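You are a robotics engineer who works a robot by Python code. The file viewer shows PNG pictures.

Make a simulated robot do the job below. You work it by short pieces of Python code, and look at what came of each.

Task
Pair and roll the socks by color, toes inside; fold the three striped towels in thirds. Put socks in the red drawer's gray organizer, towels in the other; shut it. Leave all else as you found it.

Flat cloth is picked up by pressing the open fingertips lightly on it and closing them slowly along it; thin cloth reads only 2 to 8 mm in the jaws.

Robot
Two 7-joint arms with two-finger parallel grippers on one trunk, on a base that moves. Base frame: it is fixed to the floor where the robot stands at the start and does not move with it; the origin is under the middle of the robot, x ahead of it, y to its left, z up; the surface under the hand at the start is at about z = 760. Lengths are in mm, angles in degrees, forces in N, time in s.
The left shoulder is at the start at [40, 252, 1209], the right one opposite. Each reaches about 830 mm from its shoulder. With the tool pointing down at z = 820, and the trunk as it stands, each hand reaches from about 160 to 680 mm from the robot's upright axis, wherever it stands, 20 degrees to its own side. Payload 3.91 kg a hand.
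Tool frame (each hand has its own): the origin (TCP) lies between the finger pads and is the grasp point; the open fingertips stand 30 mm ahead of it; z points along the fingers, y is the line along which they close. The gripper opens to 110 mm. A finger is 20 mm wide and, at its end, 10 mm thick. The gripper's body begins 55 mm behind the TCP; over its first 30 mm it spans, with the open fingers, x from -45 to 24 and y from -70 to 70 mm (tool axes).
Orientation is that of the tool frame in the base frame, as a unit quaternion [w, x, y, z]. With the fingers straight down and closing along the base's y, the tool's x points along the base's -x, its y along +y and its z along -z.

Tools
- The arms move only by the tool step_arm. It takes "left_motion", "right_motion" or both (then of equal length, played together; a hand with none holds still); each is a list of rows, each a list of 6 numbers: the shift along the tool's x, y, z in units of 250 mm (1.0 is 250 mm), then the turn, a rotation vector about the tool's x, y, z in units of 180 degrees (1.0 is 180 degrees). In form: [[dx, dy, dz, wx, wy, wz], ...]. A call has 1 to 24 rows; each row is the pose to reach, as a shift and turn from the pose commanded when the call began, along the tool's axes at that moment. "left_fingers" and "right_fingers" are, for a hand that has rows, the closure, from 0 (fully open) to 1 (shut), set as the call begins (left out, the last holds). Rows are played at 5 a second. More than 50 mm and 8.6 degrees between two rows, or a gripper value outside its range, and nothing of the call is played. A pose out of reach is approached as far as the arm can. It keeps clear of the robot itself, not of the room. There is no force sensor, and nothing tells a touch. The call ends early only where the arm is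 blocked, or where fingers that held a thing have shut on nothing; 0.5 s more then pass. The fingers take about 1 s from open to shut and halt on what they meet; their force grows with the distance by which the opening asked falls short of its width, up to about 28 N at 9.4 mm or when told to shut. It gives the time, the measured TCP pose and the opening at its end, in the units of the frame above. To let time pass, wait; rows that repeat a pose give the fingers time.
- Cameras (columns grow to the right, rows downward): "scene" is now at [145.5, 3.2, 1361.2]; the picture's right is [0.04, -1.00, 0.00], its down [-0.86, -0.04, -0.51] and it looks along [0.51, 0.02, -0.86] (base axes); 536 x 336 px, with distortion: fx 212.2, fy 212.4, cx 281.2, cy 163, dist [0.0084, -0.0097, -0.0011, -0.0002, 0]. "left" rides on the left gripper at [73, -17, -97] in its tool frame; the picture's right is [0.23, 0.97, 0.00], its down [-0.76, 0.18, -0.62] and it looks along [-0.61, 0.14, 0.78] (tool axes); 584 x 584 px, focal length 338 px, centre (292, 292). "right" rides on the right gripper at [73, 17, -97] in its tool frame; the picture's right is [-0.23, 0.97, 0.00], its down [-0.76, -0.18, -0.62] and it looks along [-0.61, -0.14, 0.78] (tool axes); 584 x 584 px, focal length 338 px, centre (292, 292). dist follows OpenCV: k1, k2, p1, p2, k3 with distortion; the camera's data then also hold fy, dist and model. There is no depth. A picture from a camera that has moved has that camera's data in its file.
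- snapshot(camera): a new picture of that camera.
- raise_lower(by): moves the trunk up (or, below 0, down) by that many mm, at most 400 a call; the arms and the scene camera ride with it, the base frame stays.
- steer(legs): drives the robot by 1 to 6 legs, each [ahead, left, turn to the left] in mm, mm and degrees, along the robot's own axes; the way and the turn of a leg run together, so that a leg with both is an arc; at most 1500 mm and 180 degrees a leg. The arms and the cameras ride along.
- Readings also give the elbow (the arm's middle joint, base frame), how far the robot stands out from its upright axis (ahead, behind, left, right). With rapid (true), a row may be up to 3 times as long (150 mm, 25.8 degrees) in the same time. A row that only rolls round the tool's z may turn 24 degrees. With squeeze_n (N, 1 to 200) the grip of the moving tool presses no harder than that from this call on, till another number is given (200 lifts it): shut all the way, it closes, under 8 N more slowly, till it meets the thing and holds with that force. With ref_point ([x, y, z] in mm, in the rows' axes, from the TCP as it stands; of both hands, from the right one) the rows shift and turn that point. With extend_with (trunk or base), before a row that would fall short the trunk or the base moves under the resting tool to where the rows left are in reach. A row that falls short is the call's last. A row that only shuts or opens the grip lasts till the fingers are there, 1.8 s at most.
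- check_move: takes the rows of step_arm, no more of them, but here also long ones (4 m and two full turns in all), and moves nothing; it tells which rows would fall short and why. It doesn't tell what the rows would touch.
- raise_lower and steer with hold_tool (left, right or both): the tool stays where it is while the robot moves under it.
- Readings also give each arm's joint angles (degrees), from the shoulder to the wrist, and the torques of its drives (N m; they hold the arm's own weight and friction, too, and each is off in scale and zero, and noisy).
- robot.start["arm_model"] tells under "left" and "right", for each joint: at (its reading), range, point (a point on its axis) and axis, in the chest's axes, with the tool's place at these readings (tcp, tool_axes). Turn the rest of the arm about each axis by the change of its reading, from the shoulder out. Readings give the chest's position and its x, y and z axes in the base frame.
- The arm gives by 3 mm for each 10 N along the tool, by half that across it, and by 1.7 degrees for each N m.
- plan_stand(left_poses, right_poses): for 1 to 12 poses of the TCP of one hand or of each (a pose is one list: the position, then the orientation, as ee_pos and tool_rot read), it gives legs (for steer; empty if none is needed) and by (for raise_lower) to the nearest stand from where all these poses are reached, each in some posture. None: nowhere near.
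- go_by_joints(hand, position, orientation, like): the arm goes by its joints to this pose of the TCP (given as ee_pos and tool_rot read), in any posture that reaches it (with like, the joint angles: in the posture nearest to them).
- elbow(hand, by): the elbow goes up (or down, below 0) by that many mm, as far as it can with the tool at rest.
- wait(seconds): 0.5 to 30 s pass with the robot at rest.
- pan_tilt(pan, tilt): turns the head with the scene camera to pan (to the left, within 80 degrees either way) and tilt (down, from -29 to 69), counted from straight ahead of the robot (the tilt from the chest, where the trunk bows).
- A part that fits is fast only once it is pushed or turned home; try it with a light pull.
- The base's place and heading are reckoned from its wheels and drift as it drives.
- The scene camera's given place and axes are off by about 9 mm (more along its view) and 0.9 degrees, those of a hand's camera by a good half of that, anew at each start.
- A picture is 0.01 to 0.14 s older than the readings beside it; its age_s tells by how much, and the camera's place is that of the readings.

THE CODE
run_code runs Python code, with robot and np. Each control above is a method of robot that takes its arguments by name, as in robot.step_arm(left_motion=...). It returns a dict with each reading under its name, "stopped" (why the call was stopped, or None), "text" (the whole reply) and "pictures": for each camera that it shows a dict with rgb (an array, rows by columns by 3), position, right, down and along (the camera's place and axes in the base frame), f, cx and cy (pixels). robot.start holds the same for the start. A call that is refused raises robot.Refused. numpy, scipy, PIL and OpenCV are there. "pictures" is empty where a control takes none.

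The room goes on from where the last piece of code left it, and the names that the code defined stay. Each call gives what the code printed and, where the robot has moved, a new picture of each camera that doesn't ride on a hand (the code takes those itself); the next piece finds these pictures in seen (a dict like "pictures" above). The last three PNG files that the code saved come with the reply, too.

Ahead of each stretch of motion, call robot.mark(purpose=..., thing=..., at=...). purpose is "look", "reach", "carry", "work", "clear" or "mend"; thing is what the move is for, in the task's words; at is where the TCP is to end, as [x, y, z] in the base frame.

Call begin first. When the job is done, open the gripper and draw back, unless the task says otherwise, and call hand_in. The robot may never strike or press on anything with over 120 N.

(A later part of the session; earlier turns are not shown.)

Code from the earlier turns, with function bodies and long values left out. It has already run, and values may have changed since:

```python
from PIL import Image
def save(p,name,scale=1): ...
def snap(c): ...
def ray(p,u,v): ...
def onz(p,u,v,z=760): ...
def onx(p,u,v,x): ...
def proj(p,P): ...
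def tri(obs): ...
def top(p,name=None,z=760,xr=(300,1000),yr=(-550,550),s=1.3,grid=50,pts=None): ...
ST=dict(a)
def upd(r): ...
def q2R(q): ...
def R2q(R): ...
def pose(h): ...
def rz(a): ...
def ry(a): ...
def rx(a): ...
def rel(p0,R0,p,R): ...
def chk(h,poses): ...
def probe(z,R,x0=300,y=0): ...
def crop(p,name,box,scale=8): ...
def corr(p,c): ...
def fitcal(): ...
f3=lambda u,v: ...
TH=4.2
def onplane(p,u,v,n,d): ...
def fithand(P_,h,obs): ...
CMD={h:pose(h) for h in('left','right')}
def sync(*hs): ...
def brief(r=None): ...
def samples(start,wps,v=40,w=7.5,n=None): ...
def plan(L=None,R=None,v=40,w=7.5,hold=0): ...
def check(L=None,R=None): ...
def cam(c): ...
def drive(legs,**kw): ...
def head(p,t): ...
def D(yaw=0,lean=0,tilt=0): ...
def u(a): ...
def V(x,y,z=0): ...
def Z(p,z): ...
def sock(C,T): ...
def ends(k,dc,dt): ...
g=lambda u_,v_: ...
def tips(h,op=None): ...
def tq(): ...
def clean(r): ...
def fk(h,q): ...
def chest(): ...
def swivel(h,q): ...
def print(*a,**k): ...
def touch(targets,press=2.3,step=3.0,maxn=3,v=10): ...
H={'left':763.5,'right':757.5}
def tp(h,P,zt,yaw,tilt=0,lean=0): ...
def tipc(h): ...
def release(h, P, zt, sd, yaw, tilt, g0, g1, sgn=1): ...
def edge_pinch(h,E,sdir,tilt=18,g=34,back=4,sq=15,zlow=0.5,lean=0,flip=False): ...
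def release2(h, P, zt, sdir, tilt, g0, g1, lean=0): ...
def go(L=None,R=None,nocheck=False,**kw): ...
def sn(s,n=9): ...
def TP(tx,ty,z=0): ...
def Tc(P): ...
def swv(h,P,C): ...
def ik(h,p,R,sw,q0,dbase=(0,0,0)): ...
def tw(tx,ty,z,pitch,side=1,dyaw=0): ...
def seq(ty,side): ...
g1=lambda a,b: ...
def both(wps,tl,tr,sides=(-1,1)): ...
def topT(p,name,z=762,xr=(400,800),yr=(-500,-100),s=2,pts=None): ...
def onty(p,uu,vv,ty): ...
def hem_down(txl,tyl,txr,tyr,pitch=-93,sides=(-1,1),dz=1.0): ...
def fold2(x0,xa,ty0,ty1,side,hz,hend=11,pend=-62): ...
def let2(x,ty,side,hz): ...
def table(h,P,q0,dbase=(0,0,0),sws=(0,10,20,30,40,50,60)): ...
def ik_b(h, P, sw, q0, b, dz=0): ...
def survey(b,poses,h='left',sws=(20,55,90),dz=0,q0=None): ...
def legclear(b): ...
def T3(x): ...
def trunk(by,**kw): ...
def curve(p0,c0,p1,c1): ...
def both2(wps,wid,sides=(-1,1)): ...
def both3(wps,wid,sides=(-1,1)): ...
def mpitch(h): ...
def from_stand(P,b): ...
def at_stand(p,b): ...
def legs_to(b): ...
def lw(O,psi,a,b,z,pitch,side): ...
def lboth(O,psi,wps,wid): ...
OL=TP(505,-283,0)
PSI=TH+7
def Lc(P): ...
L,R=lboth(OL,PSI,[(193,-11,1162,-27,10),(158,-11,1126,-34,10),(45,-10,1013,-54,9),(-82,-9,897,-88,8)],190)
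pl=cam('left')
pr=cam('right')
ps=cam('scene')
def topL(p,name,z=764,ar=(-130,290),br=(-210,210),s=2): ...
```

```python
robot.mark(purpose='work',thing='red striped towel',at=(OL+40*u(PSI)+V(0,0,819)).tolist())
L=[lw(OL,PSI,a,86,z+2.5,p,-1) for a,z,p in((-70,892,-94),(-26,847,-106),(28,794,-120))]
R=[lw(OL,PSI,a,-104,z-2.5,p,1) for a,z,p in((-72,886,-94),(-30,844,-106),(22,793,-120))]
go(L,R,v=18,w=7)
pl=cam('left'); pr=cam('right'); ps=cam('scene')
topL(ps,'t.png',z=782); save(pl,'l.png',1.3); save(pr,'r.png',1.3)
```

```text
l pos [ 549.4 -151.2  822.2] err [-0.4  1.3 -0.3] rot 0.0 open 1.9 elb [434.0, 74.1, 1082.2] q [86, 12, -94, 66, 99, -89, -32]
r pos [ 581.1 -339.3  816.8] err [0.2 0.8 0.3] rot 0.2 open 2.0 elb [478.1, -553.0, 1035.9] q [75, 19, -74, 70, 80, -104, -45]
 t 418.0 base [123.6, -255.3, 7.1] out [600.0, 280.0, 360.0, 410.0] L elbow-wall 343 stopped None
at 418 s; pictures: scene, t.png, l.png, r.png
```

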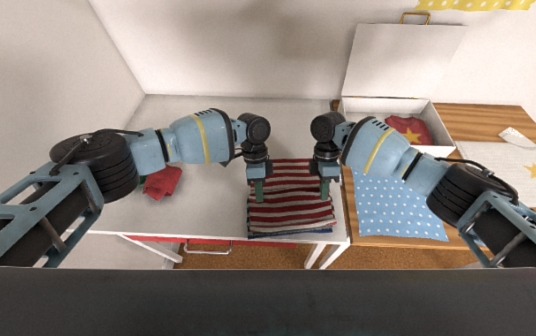

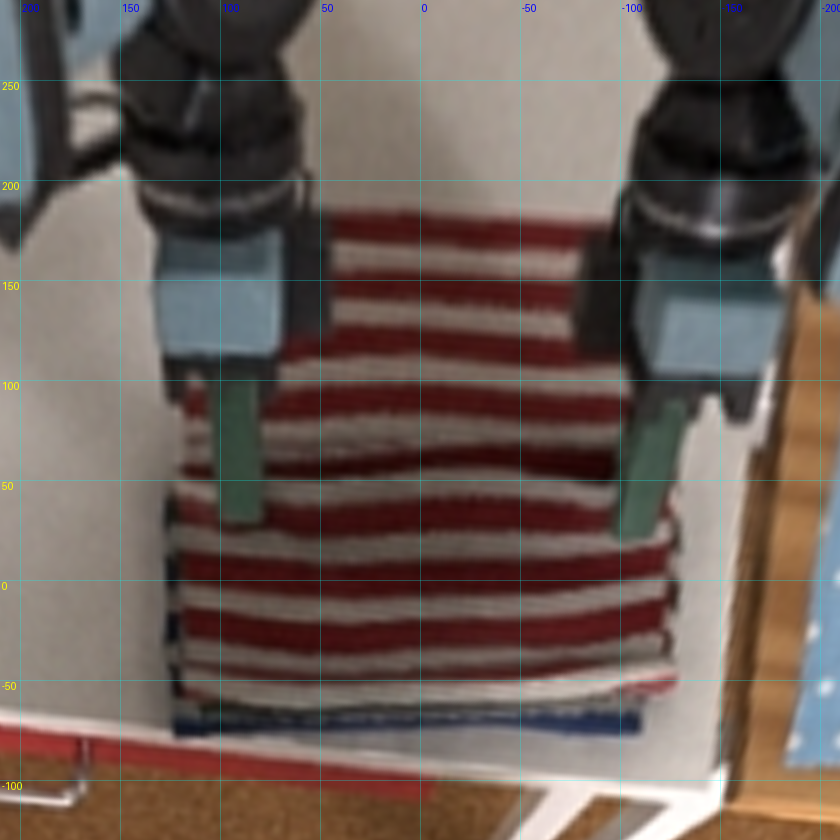

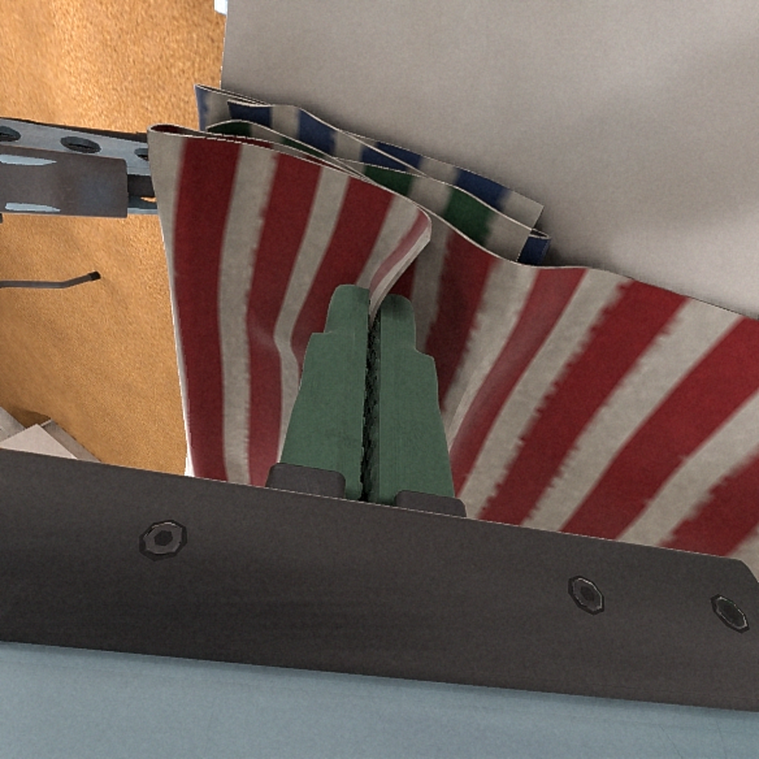

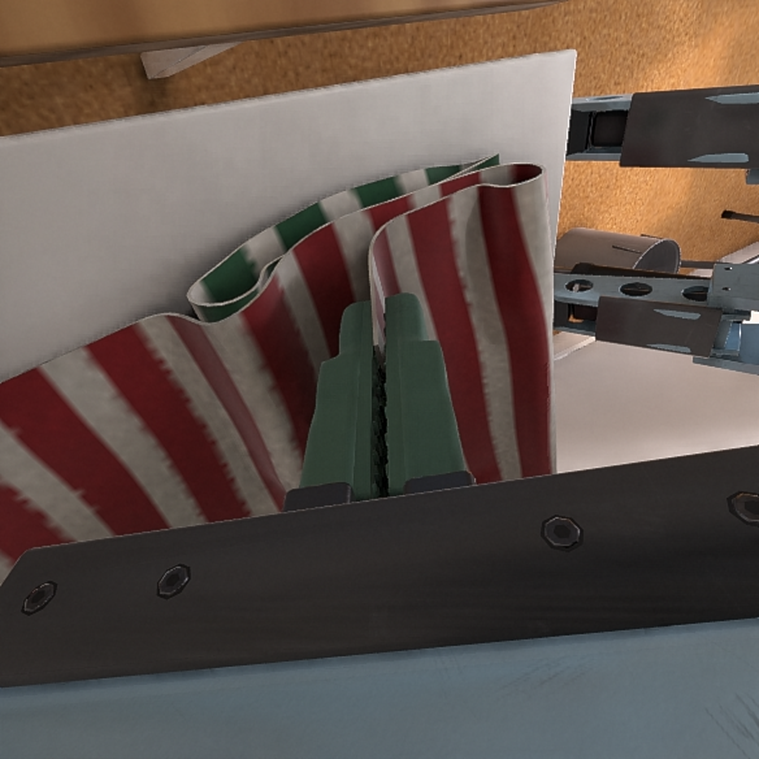

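```python
robot.mark(purpose='clear',thing='red striped towel',at=(OL+70*u(PSI)+V(0,0,845)).tolist())
L=[lw(OL,PSI,28+da,86,796.5+dz,p,-1) for da,dz,p in((2,7,-120),(7,11,-120),(32,24,-118))]
R=[lw(OL,PSI,22+da,-104,790.5+dz,p,1) for da,dz,p in((2,7,-120),(7,11,-120),(32,24,-118))]
go(L,R,lf=34,rf=34,v=9,w=7,quiet=True)
robot.mark(purpose='reach',thing='red striped towel',at=(OL+180*u(PSI)+V(0,0,820)).tolist())
L=[lw(OL,PSI,125,97,820,-104,-1),lw(OL,PSI,182,103,790,-92,-1)]; R=[lw(OL,PSI,120,-100,815,-104,1),lw(OL,PSI,177,-97,786,-92,1)]
go(L,R,v=25,w=8)
ps=cam('scene'); pl=cam('left'); pr=cam('right')
topL(ps,'t.png',z=780); save(pl,'l.png',1.3); save(pr,'r.png',1.3)
```

```text
l pos [ 684.2 -107.1  819. ] err [ 0.3  1.6 -1. ] rot 0.4 open 33.8 elb [446.9, 56.0, 1105.0] q [91, 9, -96, 53, 83, -74, -40]
r pos [ 718.  -304.6  815.9] err [ 0.1  1.2 -0.1] rot 0.4 open 34.0 elb [498.0, -502.9, 1066.0] q [82, 11, -75, 52, 65, -83, -55]
 t 421.3 base [123.7, -255.3, 7.1] out [640.0, 280.0, 340.0, 370.0] L elbow-wall 362 stopped None
at 421 s; pictures: scene, t.png, l.png, r.png
```

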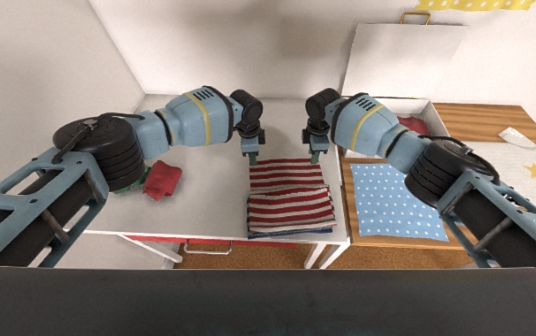

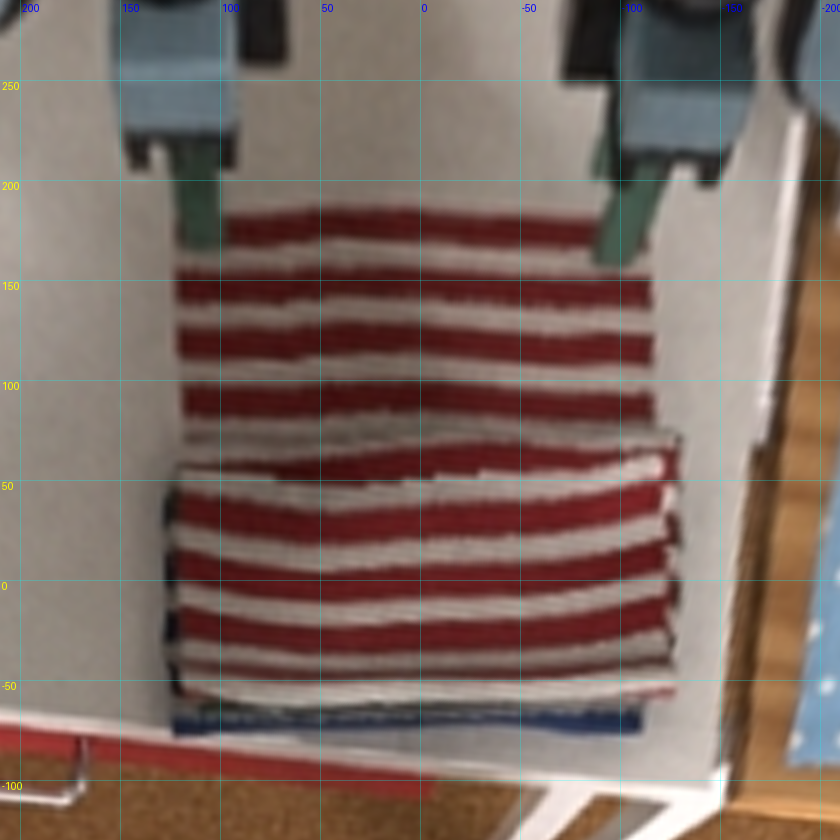

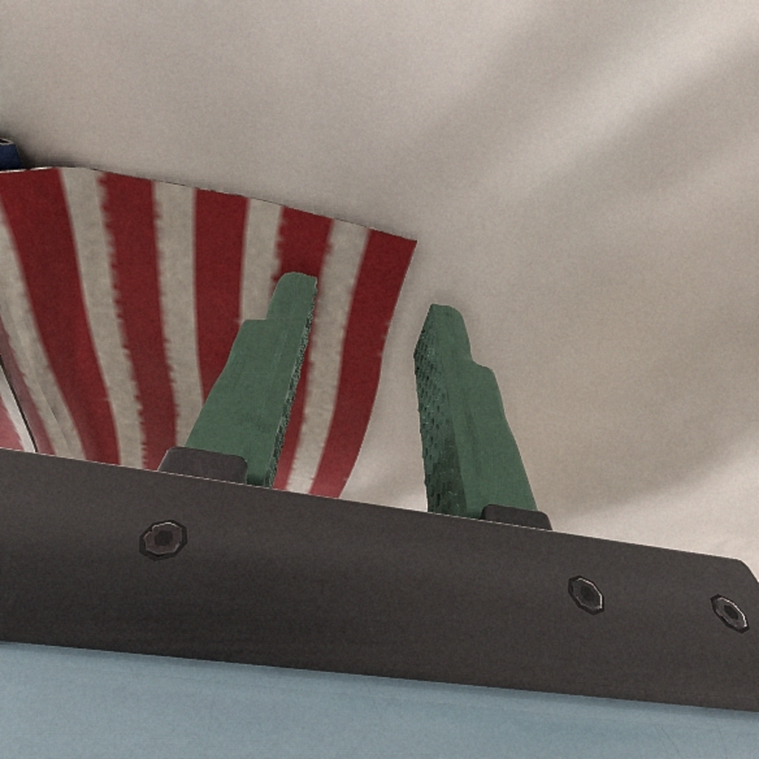

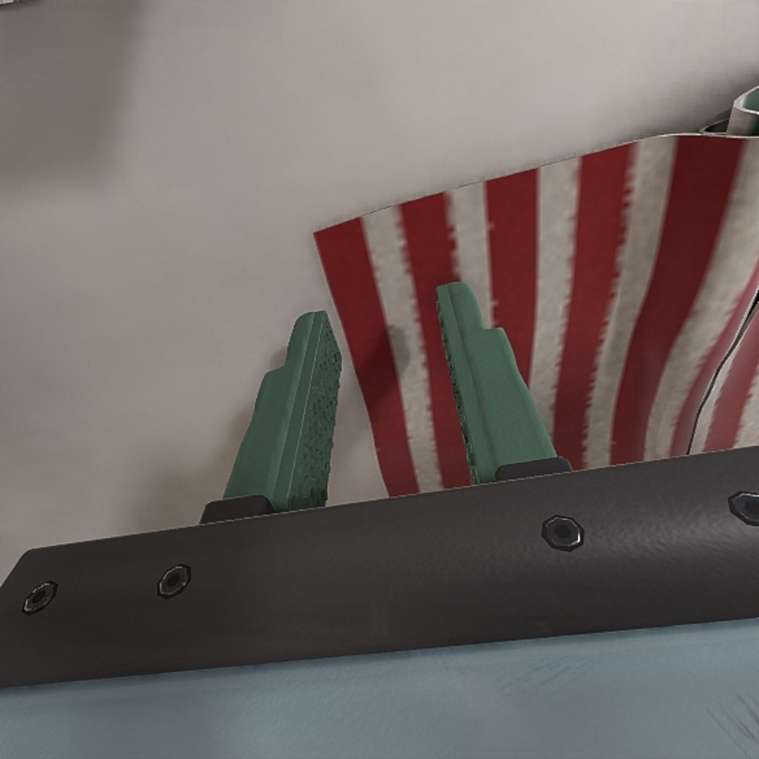

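```python
cl=Lc(onz(pl,*g(416,241),762)); el=Lc(onz(pl,*g(396,303),762)); cr=Lc(onz(pr,*g(314,232),759)); er=Lc(onz(pr,*g(335,305),759))
print(cl,el,cr,er)
robot.mark(purpose='reach',thing='red striped towel',at=(OL+180*u(PSI)+V(0,0,789)).tolist())
al,ar=el[0]+4-17,er[0]+4-17; bl,br=cl[1]-22,cr[1]+22
go([lw(OL,PSI,al,bl,767,-92.1,-1),lw(OL,PSI,al,bl,759.2,-92.1,-1)],[lw(OL,PSI,ar,br,764,-92.1,1),lw(OL,PSI,ar,br,756.2,-92.1,1)],v=9)
print(ST['left_joint torques'],ST['right_joint torques'])
pl1=cam('left'); pr1=cam('right')
im=np.hstack([p['rgb'][130:330,170:420] for p in (pl1,pr1)]); Image.fromarray(im).resize((1250,500),Image.BICUBIC).save('h.png')
```

```text
[192.8 121.1 762. ] [192.4  96.6 762. ] [ 193.7 -120.6  759. ] [194.8 -92.3 759. ]
l pos [ 682.3 -111.4  790.8] err [0.1 1.6 1.6] rot 0.3 open 33.8 elb [444.8, 40.1, 1092.0] q [89, 6, -98, 48, 84, -71, -42]
r pos [ 723.  -305.2  788.7] err [0.1 1.3 2.5] rot 0.2 open 33.7 elb [493.9, -484.2, 1059.1] q [80, 8, -75, 44, 64, -79, -59]
 t 422.5 base [123.6, -255.3, 7.1] out [650.0, 280.0, 330.0, 350.0] L elbow-wall 378 stopped None
[24.73, 0.5, 3.08, -0.15, 0.0, -0.22, 0.06] [17.97, -1.68, 4.61, 2.1, 0.3, 0.24, -0.15]
at 422 s; pictures: scene, h.png
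```

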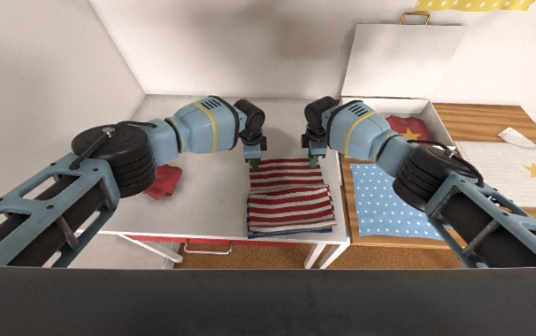

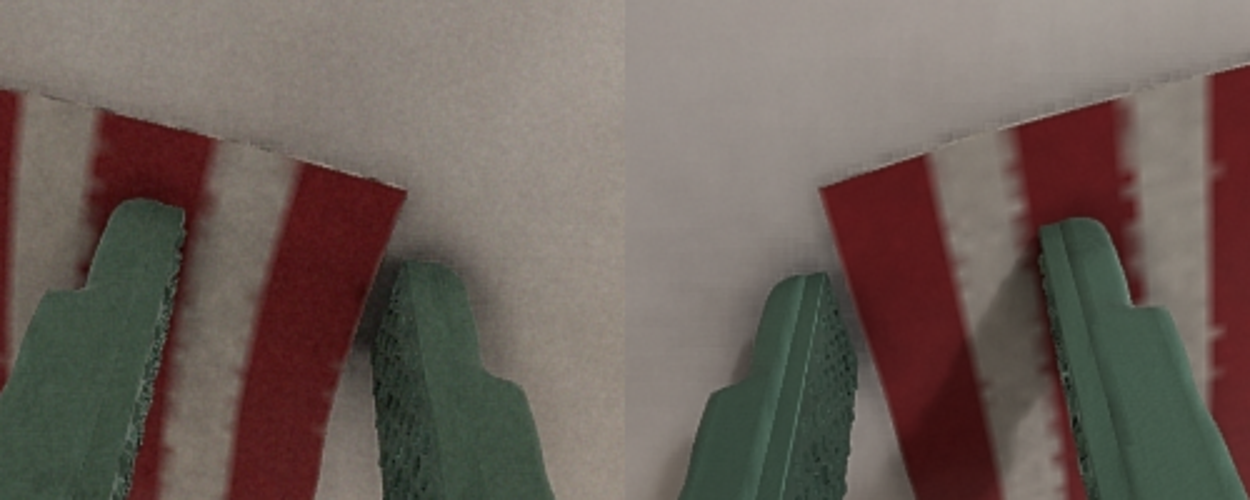

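```python
robot.mark(purpose='work',thing='red striped towel',at=(OL-50*u(PSI)+V(0,0,825)).tolist())
go([(CMD['left'][0]-12*u(PSI),CMD['left'][1])],[(CMD['right'][0]-12*u(PSI),CMD['right'][1])],lf=0,rf=0,v=4,hold=3,squeeze_n=12)
pl=cam('left'); pr=cam('right')
im=np.hstack([p['rgb'][130:330,170:420] for p in (pl,pr)]); Image.fromarray(im).resize((1250,500),Image.BICUBIC).save('h.png')
ps=cam('scene'); topL(ps,'t.png',z=780)
```

```text
l pos [ 670.9 -114.1  791.2] err [0.5 1.2 2. ] rot 0.3 open 2.6 elb [444.1, 52.0, 1092.9] q [89, 8, -99, 53, 83, -71, -38]
r pos [ 711.6 -307.2  788.6] err [0.4 1.6 2.4] rot 0.1 open 2.5 elb [492.0, -501.1, 1053.0] q [79, 10, -75, 50, 63, -80, -56]
 t 424.2 base [123.7, -255.3, 7.1] out [640.0, 280.0, 340.0, 360.0] L elbow-wall 366 stopped None
at 424 s; pictures: scene, h.png, t.png
```

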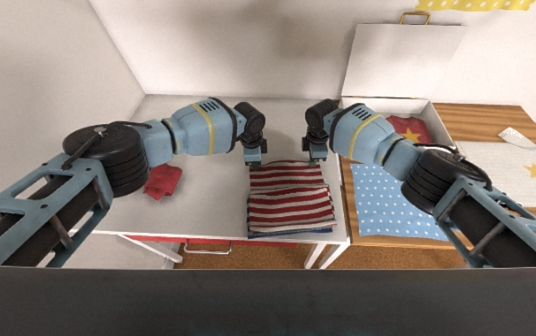

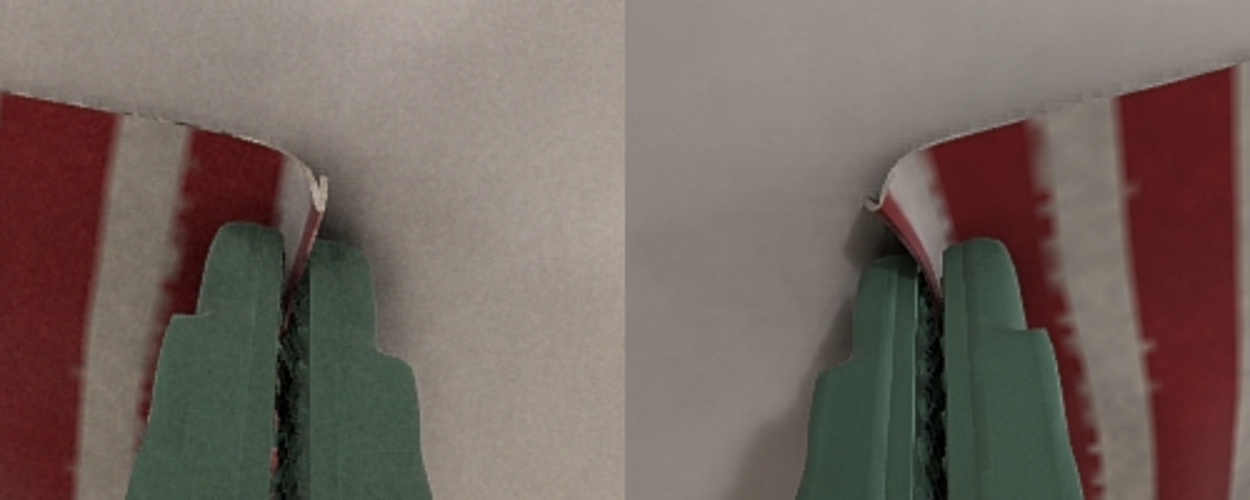

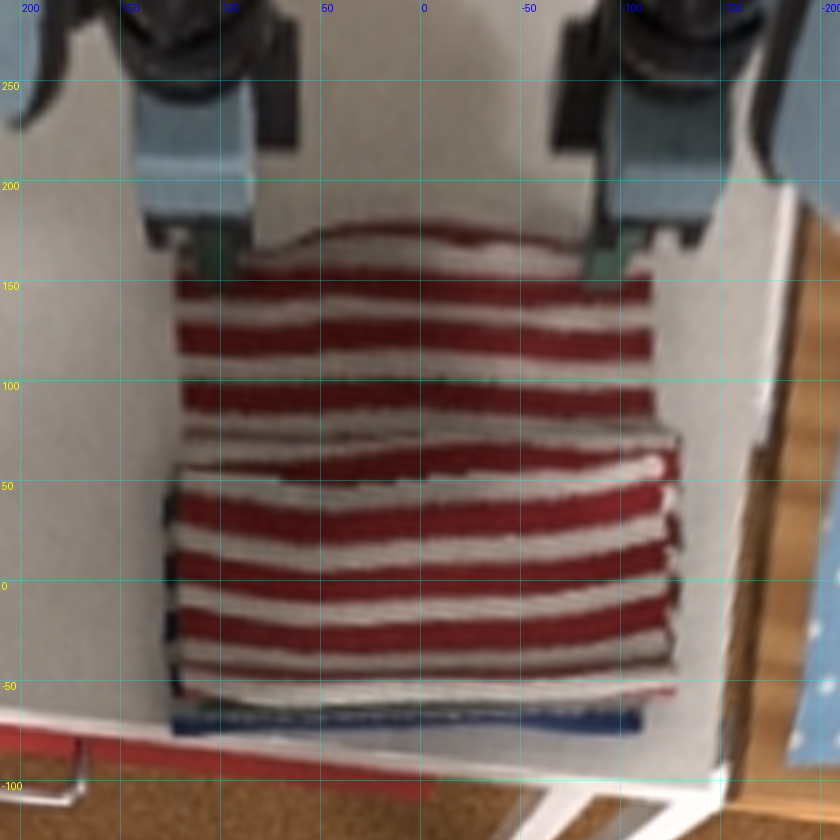

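```python
def fold2L(a0,xa,b,side,hz,step=9,hend=12,pend=-60):
    x0=a0+step; k=2*(xa+2)-x0; Lf=(x0-k)/2
    pts=[(a0-2,4,-90),(x0-Lf*.5,Lf*.5+2,-90),(x0-Lf+6,Lf-3,-86),(k+Lf-9,Lf-8,-83),(k+Lf*.5,Lf*.5,-72),(k+hend-3,hend,pend)]
    return [lw(OL,PSI,x,b,hz+h,p,side) for x,h,p in pts],k+hend-3
L,ael=fold2L(al-12,57,bl,-1,785); R,aer=fold2L(ar-12,62,br-2,1,782); print(ael,aer)
go(L,R,v=20,w=7)
ps=cam('scene'); pl=cam('left'); pr=cam('right')
topL(ps,'t.png',z=786); save(pl,'l.png',1.3); save(pr,'r.png',1.3)
```

```text
-49.400000000000006 -41.80000000000001
l pos [ 441.5 -159.6  822.8] err [-0.4  1.  -0.2] rot 0.3 open 2.8 elb [423.9, 105.0, 1083.9] q [88, 17, -118, 124, 28, -91, 34]
r pos [ 488.6 -353.5  820.4] err [0.4 1.5 0.4] rot 0.2 open 2.6 elb [403.9, -678.9, 1015.0] q [62, 42, -90, 129, 14, -86, -4]
 t 428.6 base [123.6, -255.3, 7.1] out [420.0, 280.0, 400.0, 510.0] L elbow-wall 311 stopped None
at 429 s; pictures: scene, t.png, l.png, r.png
```

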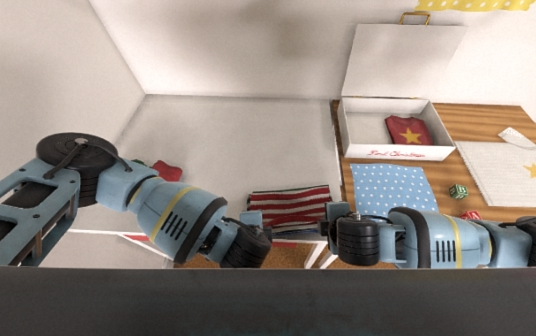

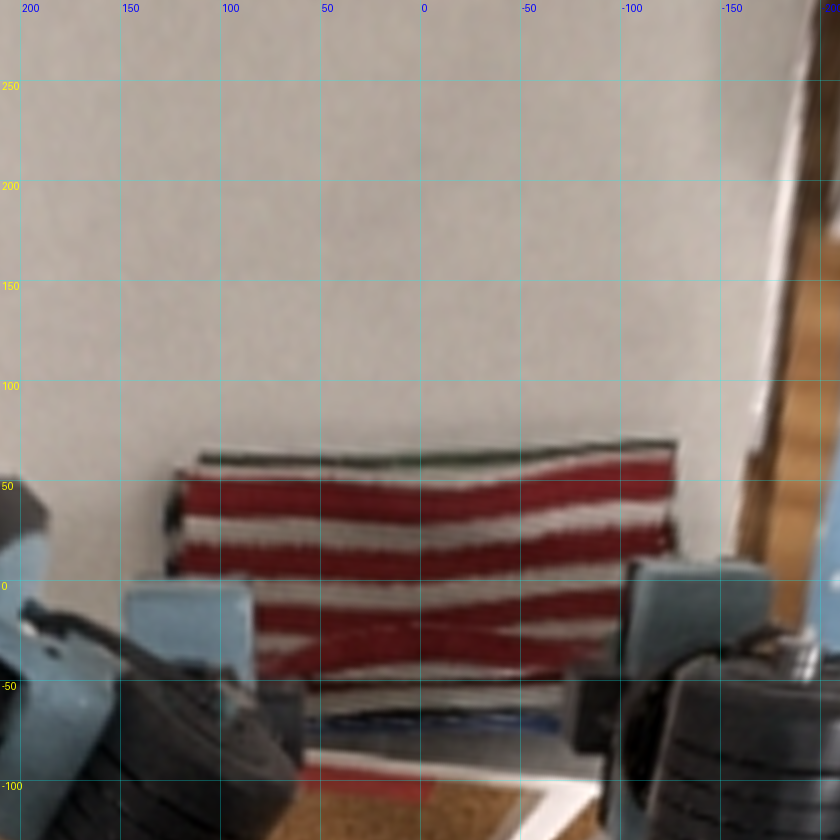

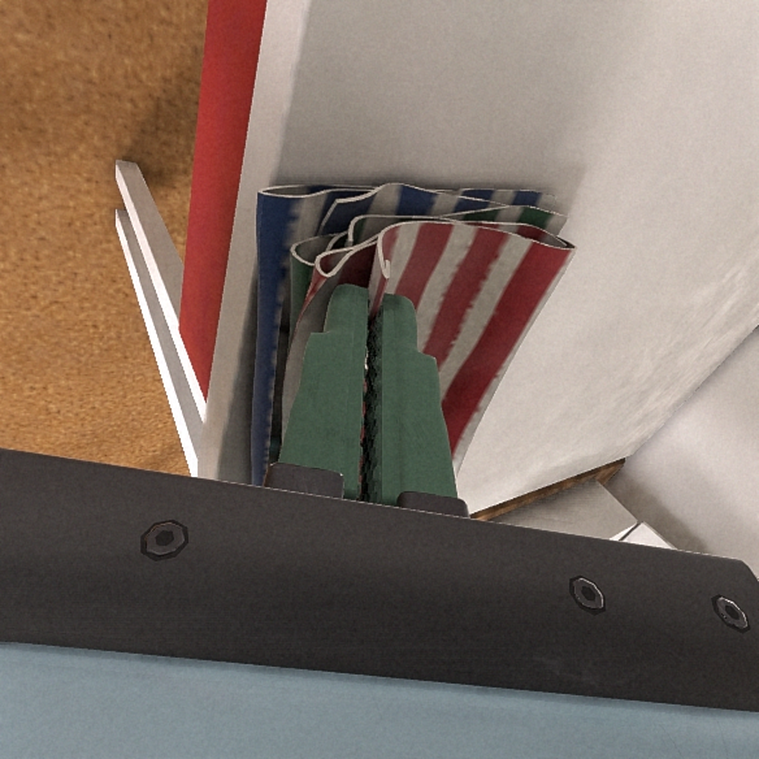

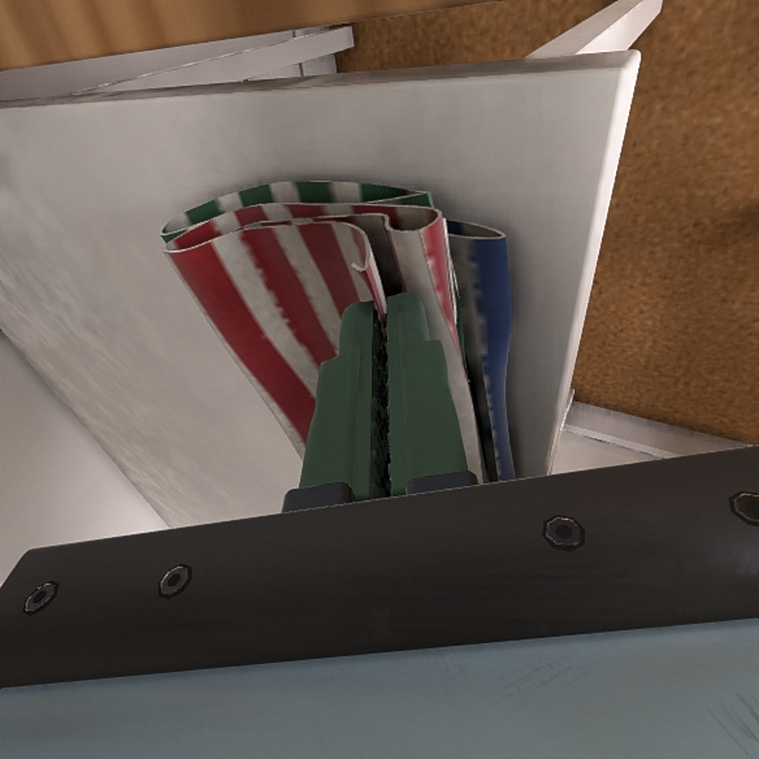

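```python
robot.mark(purpose='clear',thing='red striped towel',at=(OL-100*u(PSI)+V(0,0,880)).tolist())
def let3(a,b,side,dz): return [lw(OL,PSI,a-7,b,799+dz,-67,side),lw(OL,PSI,a-36,b,797+dz,-82,side),lw(OL,PSI,a-42,b,850+dz,-82,side)]
go(let3(ael,bl,-1,1.5),let3(aer,br-2,1,-1.5),lf=22,rf=22,v=10,w=5)
ps=cam('scene'); pl=cam('left'); pr=cam('right')
topL(ps,'t.png',z=786); save(pl,'l.png',1.3); save(pr,'r.png',1.3)
```

```text
l pos [ 411.4 -164.7  880.9] err [ 0.   1.9 -0.3] rot 0.3 open 21.7 elb [428.1, 131.2, 1120.9] q [94, 22, -106, 129, 59, -86, 25]
r pos [ 457.7 -360.1  878.6] err [0.1 0.9 0.4] rot 0.3 open 21.6 elb [434.0, -673.1, 1044.9] q [70, 41, -81, 134, 50, -96, -7]
 t 431.3 base [123.6, -255.3, 7.1] out [420.0, 280.0, 420.0, 520.0] L elbow-wall 286 stopped None
at 431 s; pictures: scene, t.png, l.png, r.png
```

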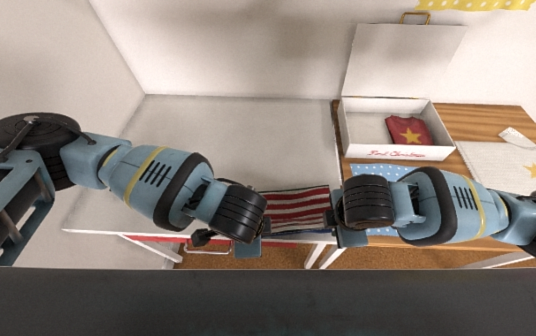

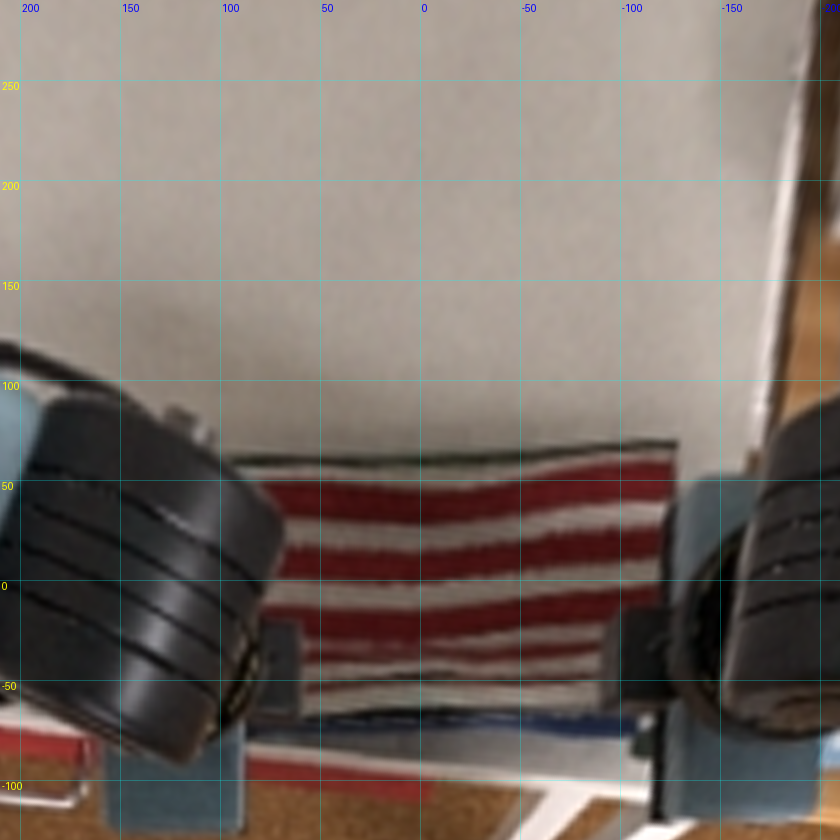

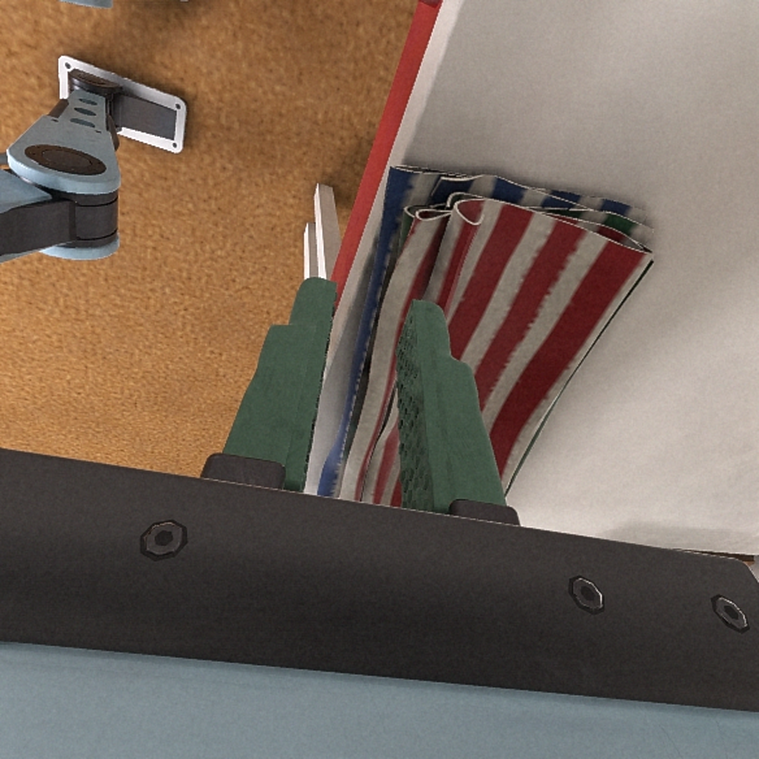

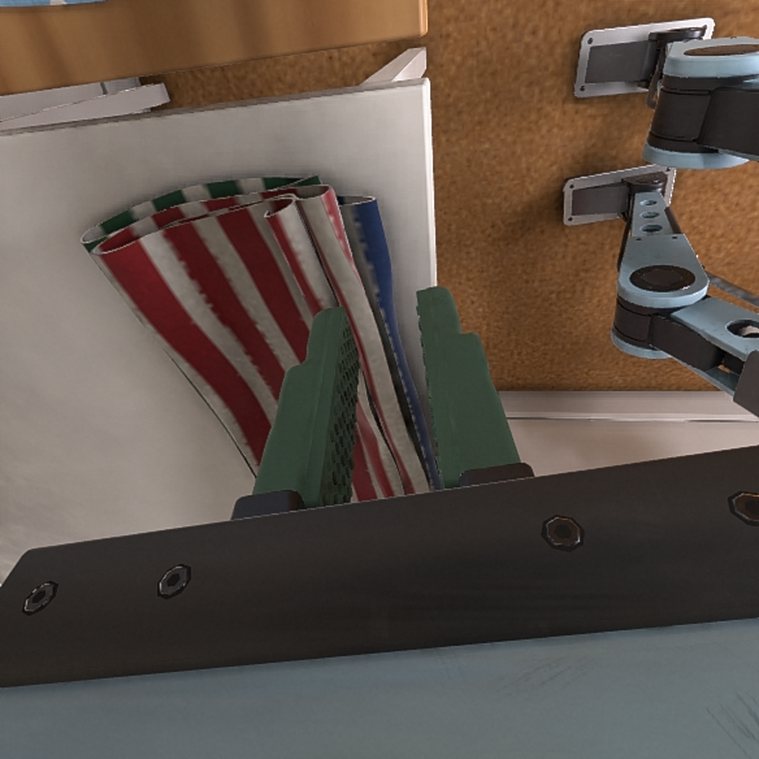

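```python
for z in(795,802): print('L roll',Lc(onz(pl,*g(484,205),z)),Lc(onz(pl,*g(453,210),z)),'R roll',Lc(onz(pr,*g(266,213),z)),Lc(onz(pr,*g(297,200),z)))
robot.mark(purpose='work',thing='red striped towel',at=(OL-10*u(PSI)+V(0,0,799)).tolist())
aL,aR=-14,-7
go([lw(OL,PSI,aL-8,95,828,-92,-1),lw(OL,PSI,aL,95,808,-95,-1),lw(OL,PSI,aL,95,769,-95,-1)],[lw(OL,PSI,aR-8,-98,825,-92,1),lw(OL,PSI,aR,-98,805,-95,1),lw(OL,PSI,aR,-98,766,-95,1)],lf=0,rf=0,v=15,w=6)
print(ST['left_joint torques'],ST['right_joint torques'])
pl=cam('left'); pr=cam('right'); crop(pl,'l.png',(130,110,440,330),3); crop(pr,'r.png',(150,110,460,330),3)
```

```text
L roll [-42.9 125.6 795. ] [-54.8 121.3 795. ] R roll [ -33.7 -125.8  795. ] [ -48.3 -128.2  795. ]
L roll [-46.  127.4 802. ] [-57.4 123.3 802. ] R roll [ -37.1 -127.7  802. ] [ -51.1 -130.   802. ]
l pos [ 495.2 -152.9  800.6] err [0.5 1.4 1.7] rot 0.2 open 0.0 elb [419.1, 125.9, 1091.0] q [88, 22, -104, 100, 72, -73, -4]
r pos [ 539.5 -341.8  796.7] err [0.4 0.4 0.8] rot 0.2 open 0.0 elb [449.0, -625.0, 1027.1] q [70, 32, -80, 101, 61, -88, -27]
 t 433.9 base [123.6, -255.3, 7.1] out [470.0, 280.0, 410.0, 470.0] L elbow-wall 290 stopped None
[18.76, 0.36, 3.57, 0.9, -0.05, 0.18, -0.01] [14.02, 0.05, 6.86, 2.92, 0.29, 0.1, -0.11]
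at 434 s; pictures: scene, l.png, r.png
```

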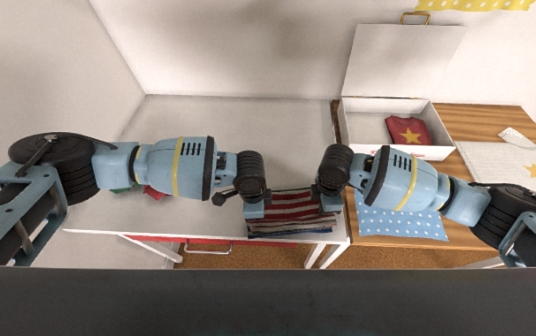

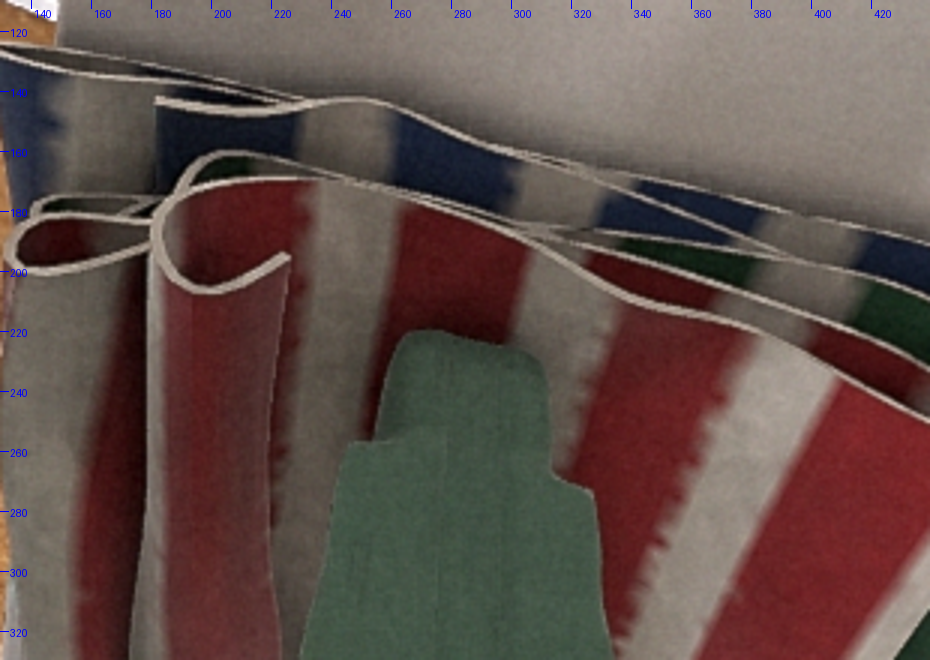

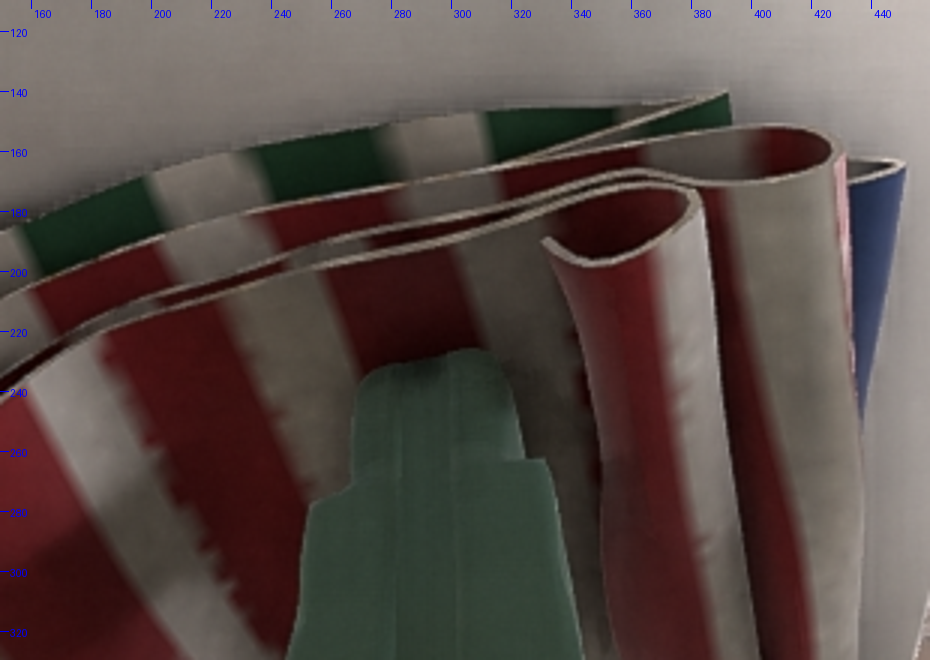

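```python
go([lw(OL,PSI,aL-30,95,771.3,-95,-1)],[lw(OL,PSI,aR-30,-98,767.5,-95,1)],lf=60,rf=60,v=10.1,hold=1)
pl1=cam('left'); pr1=cam('right')
robot.mark(purpose='clear',thing='red striped towel',at=(OL-40*u(PSI)+V(0,0,880)).tolist())
go([lw(OL,PSI,aL-30,95,850,-88,-1)],[lw(OL,PSI,aR-30,-98,847,-88,1)],v=25)
ps=cam('scene'); pl=cam('left'); pr=cam('right')
im=np.vstack([np.hstack([p['rgb'][110:330,130:450] for p in (pl1,pr1)]),np.hstack([pl['rgb'][90:310,160:480],pr['rgb'][90:310,100:420]])]); Image.fromarray(im).resize((1280,880),Image.BICUBIC).save('h.png')
topL(ps,'t.png',z=786)
```

```text
l pos [ 464.4 -159.5  802.7] err [-0.9  0.6  1.5] rot 0.3 open 59.5 elb [417.0, 129.0, 1089.9] q [88, 22, -106, 105, 70, -74, 3]
r pos [ 510.2 -346.5  798.8] err [0.5 1.6 1.4] rot 0.5 open 60.0 elb [439.9, -638.0, 1024.0] q [68, 34, -80, 107, 59, -88, -23]
 t 435.0 base [123.6, -255.3, 7.1] out [440.0, 280.0, 410.0, 480.0] L elbow-wall 287 stopped None
l pos [ 461.7 -159.2  880.3] err [-0.   1.6  0.3] rot 0.1 open 59.9 elb [424.9, 141.1, 1130.0] q [95, 24, -102, 118, 69, -81, 11]
r pos [ 506.9 -348.3  877.2] err [0.8 0.5 0.2] rot 0.2 open 59.9 elb [451.1, -653.1, 1054.1] q [74, 37, -78, 120, 60, -95, -16]
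 t 436.4 base [123.7, -255.3, 7.1] out [420.0, 280.0, 420.0, 500.0] L elbow-wall 275 stopped None
at 436 s; pictures: scene, h.png, t.png
```

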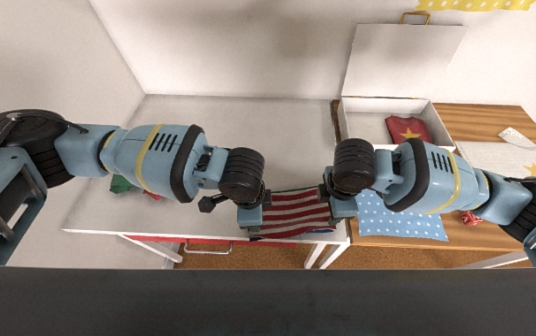

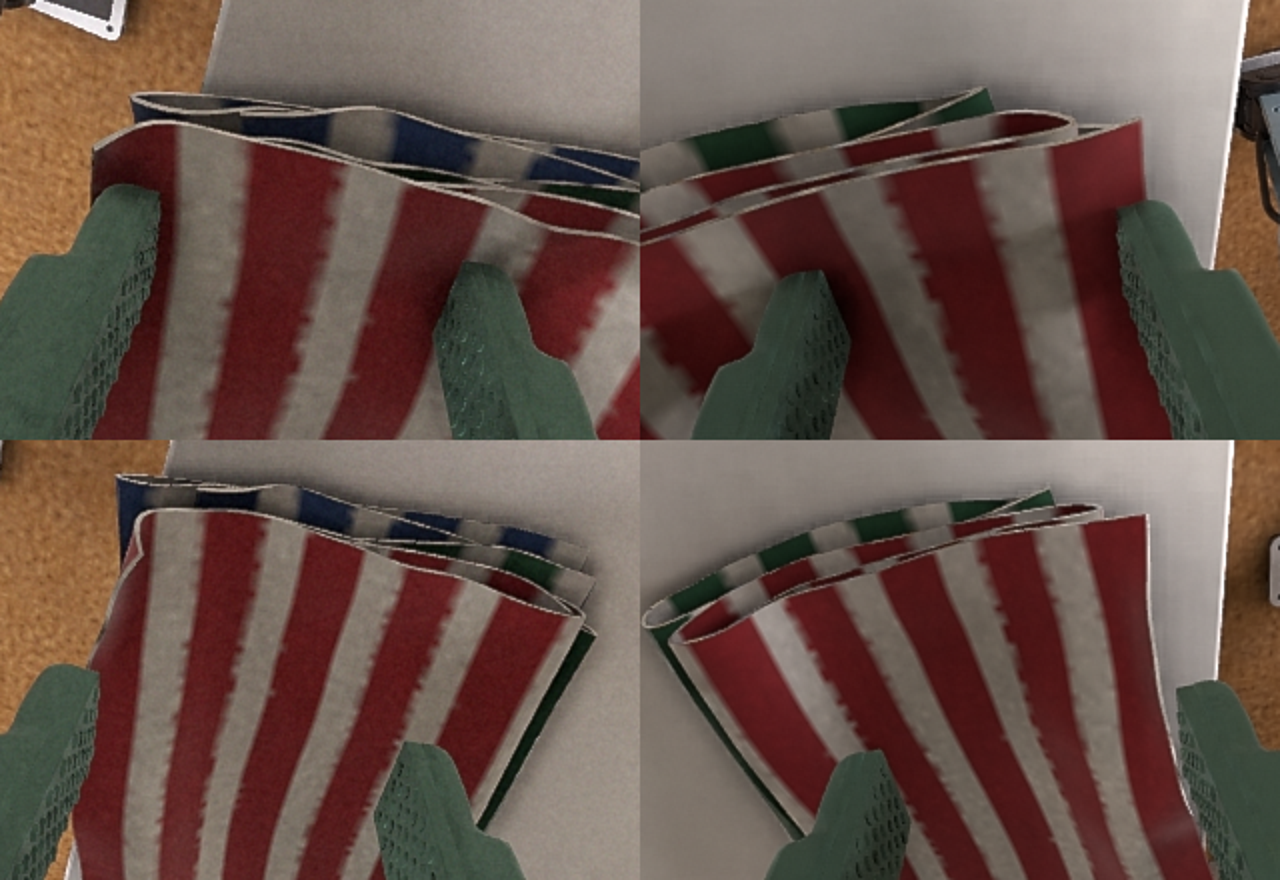

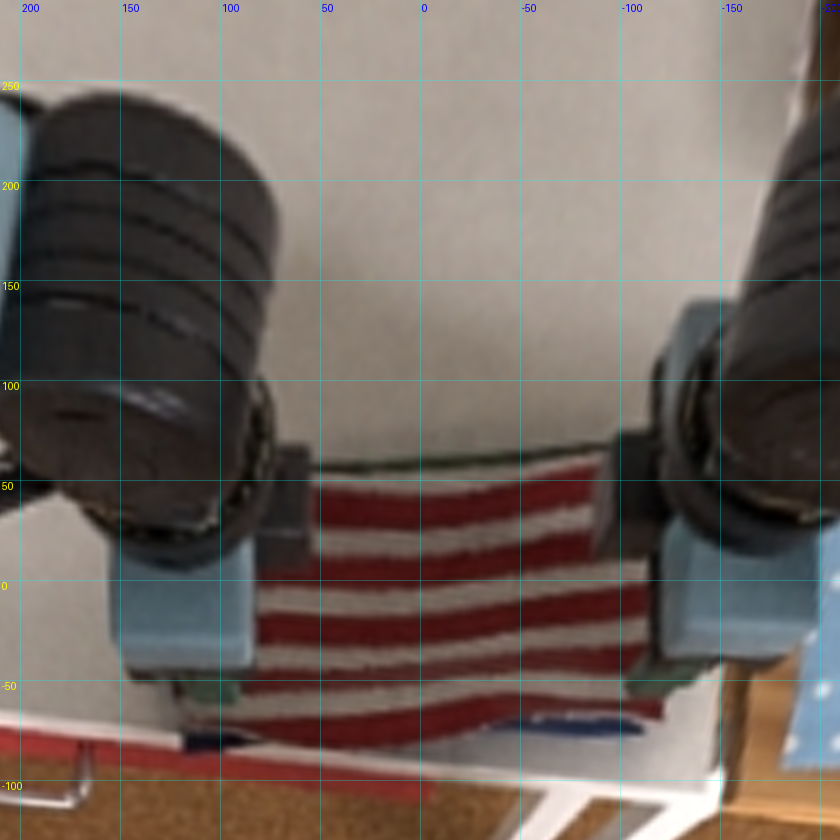

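```python
def camfrom(h,P):
    p0=cam(h); pp,R=pose(h); q=dict(p0); M=P[1]*R.inv()
    q['position']=P[0]+M.apply(np.array(p0['position'])-pp)
    for k in('right','down','along'): q[k]=M.apply(np.array(p0[k]))
    return q
qa=camfrom('right',tw(560,-381.5,780.5,-120,1)); qb=camfrom('left',tw(560,-178.5,785.5,-120,-1))
print('bin',[onz(qa,*g(690,222),z).round(0) for z in(200,300)],onz(qa,*g(615,250),0).round(0),'wall foot',onz(qa,*g(610,345),0).round(0))
print('rods',onz(qb,*g(115,328),0).round(0),onz(qb,*g(25,270),0).round(0),onz(qb,*g(10,445),0).round(0))
a=top(pl,None,z=0,xr=(-900,500),yr=(-900,500),s=0.45); b=top(pr,None,z=0,xr=(-900,500),yr=(-900,500),s=0.45)
Image.fromarray(np.hstack([a,b])).save('h.png')
crop(ps,'s.png',(160,225,310,270),8)
```

```text
bin [array([-673.,  109.,  200.]), array([-484.,   34.,  300.])] [-653.  231.    0.] wall foot [-712.  632.   -0.]
rods [ -759. -1342.     0.] [-1338. -1387.     0.] [-2158. -3346.     0.]
at 436 s; pictures: h.png, s.png
```

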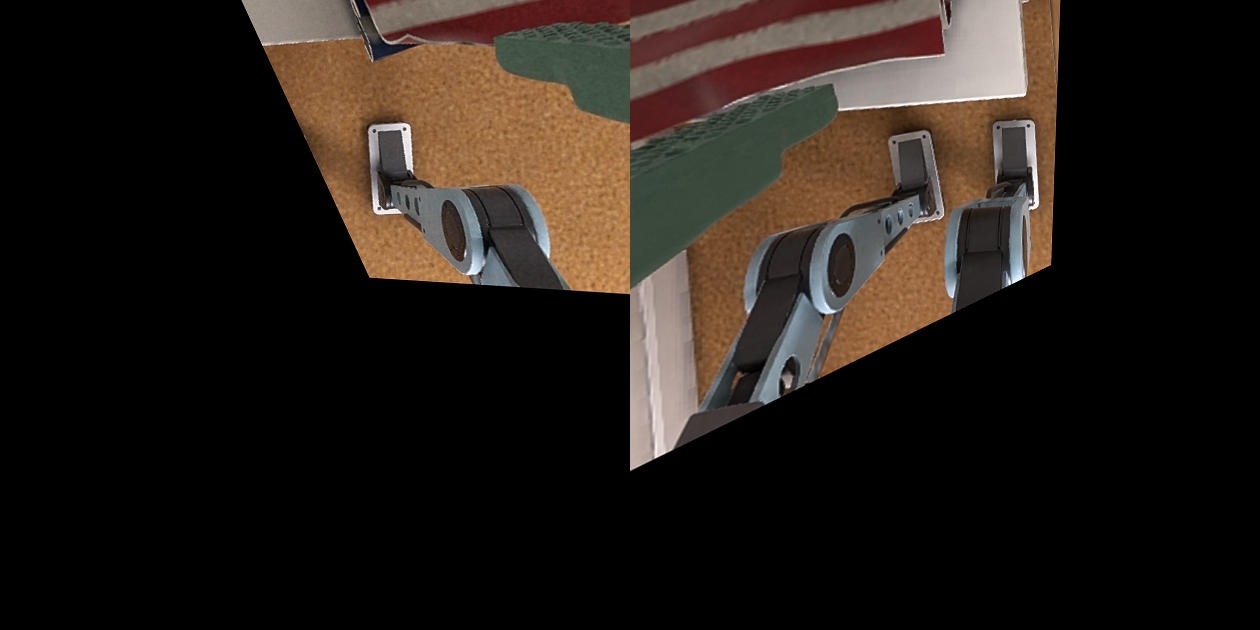

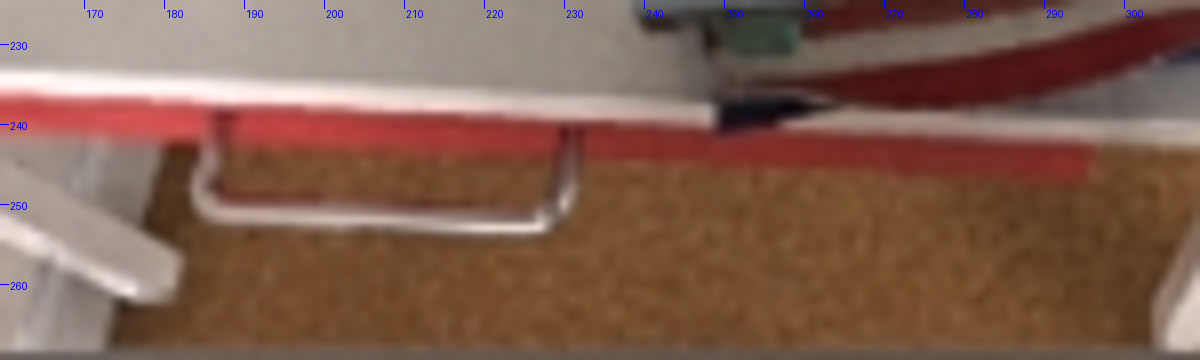

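```python
psA=ps
robot.mark(purpose='reach',thing='red drawer',at=[165,-180,880])
drive(legs_to((-170,-250,4.2)))
ps=cam('scene'); pl=cam('left'); save(ps,'s.png',2); save(pl,'l.png',1.3)
```

```text
l pos [ 173.6 -169.6  880.2] err [0. 0. 0.] rot 0.0 open 59.9 elb [153.1, 131.8, 1130.0] q [95, 24, -102, 118, 69, -81, 11]
r pos [ 209.2 -360.7  877.4] err [0. 0. 0.] rot 0.0 open 59.9 elb [139.0, -662.9, 1053.9] q [74, 37, -78, 120, 60, -95, -16]
 t 438.8 base [-166.7, -250.1, 4.1] out [420.0, 280.0, 420.0, 500.0] L elbow-wall 265 stopped None
at 439 s; pictures: scene, s.png, l.png
```

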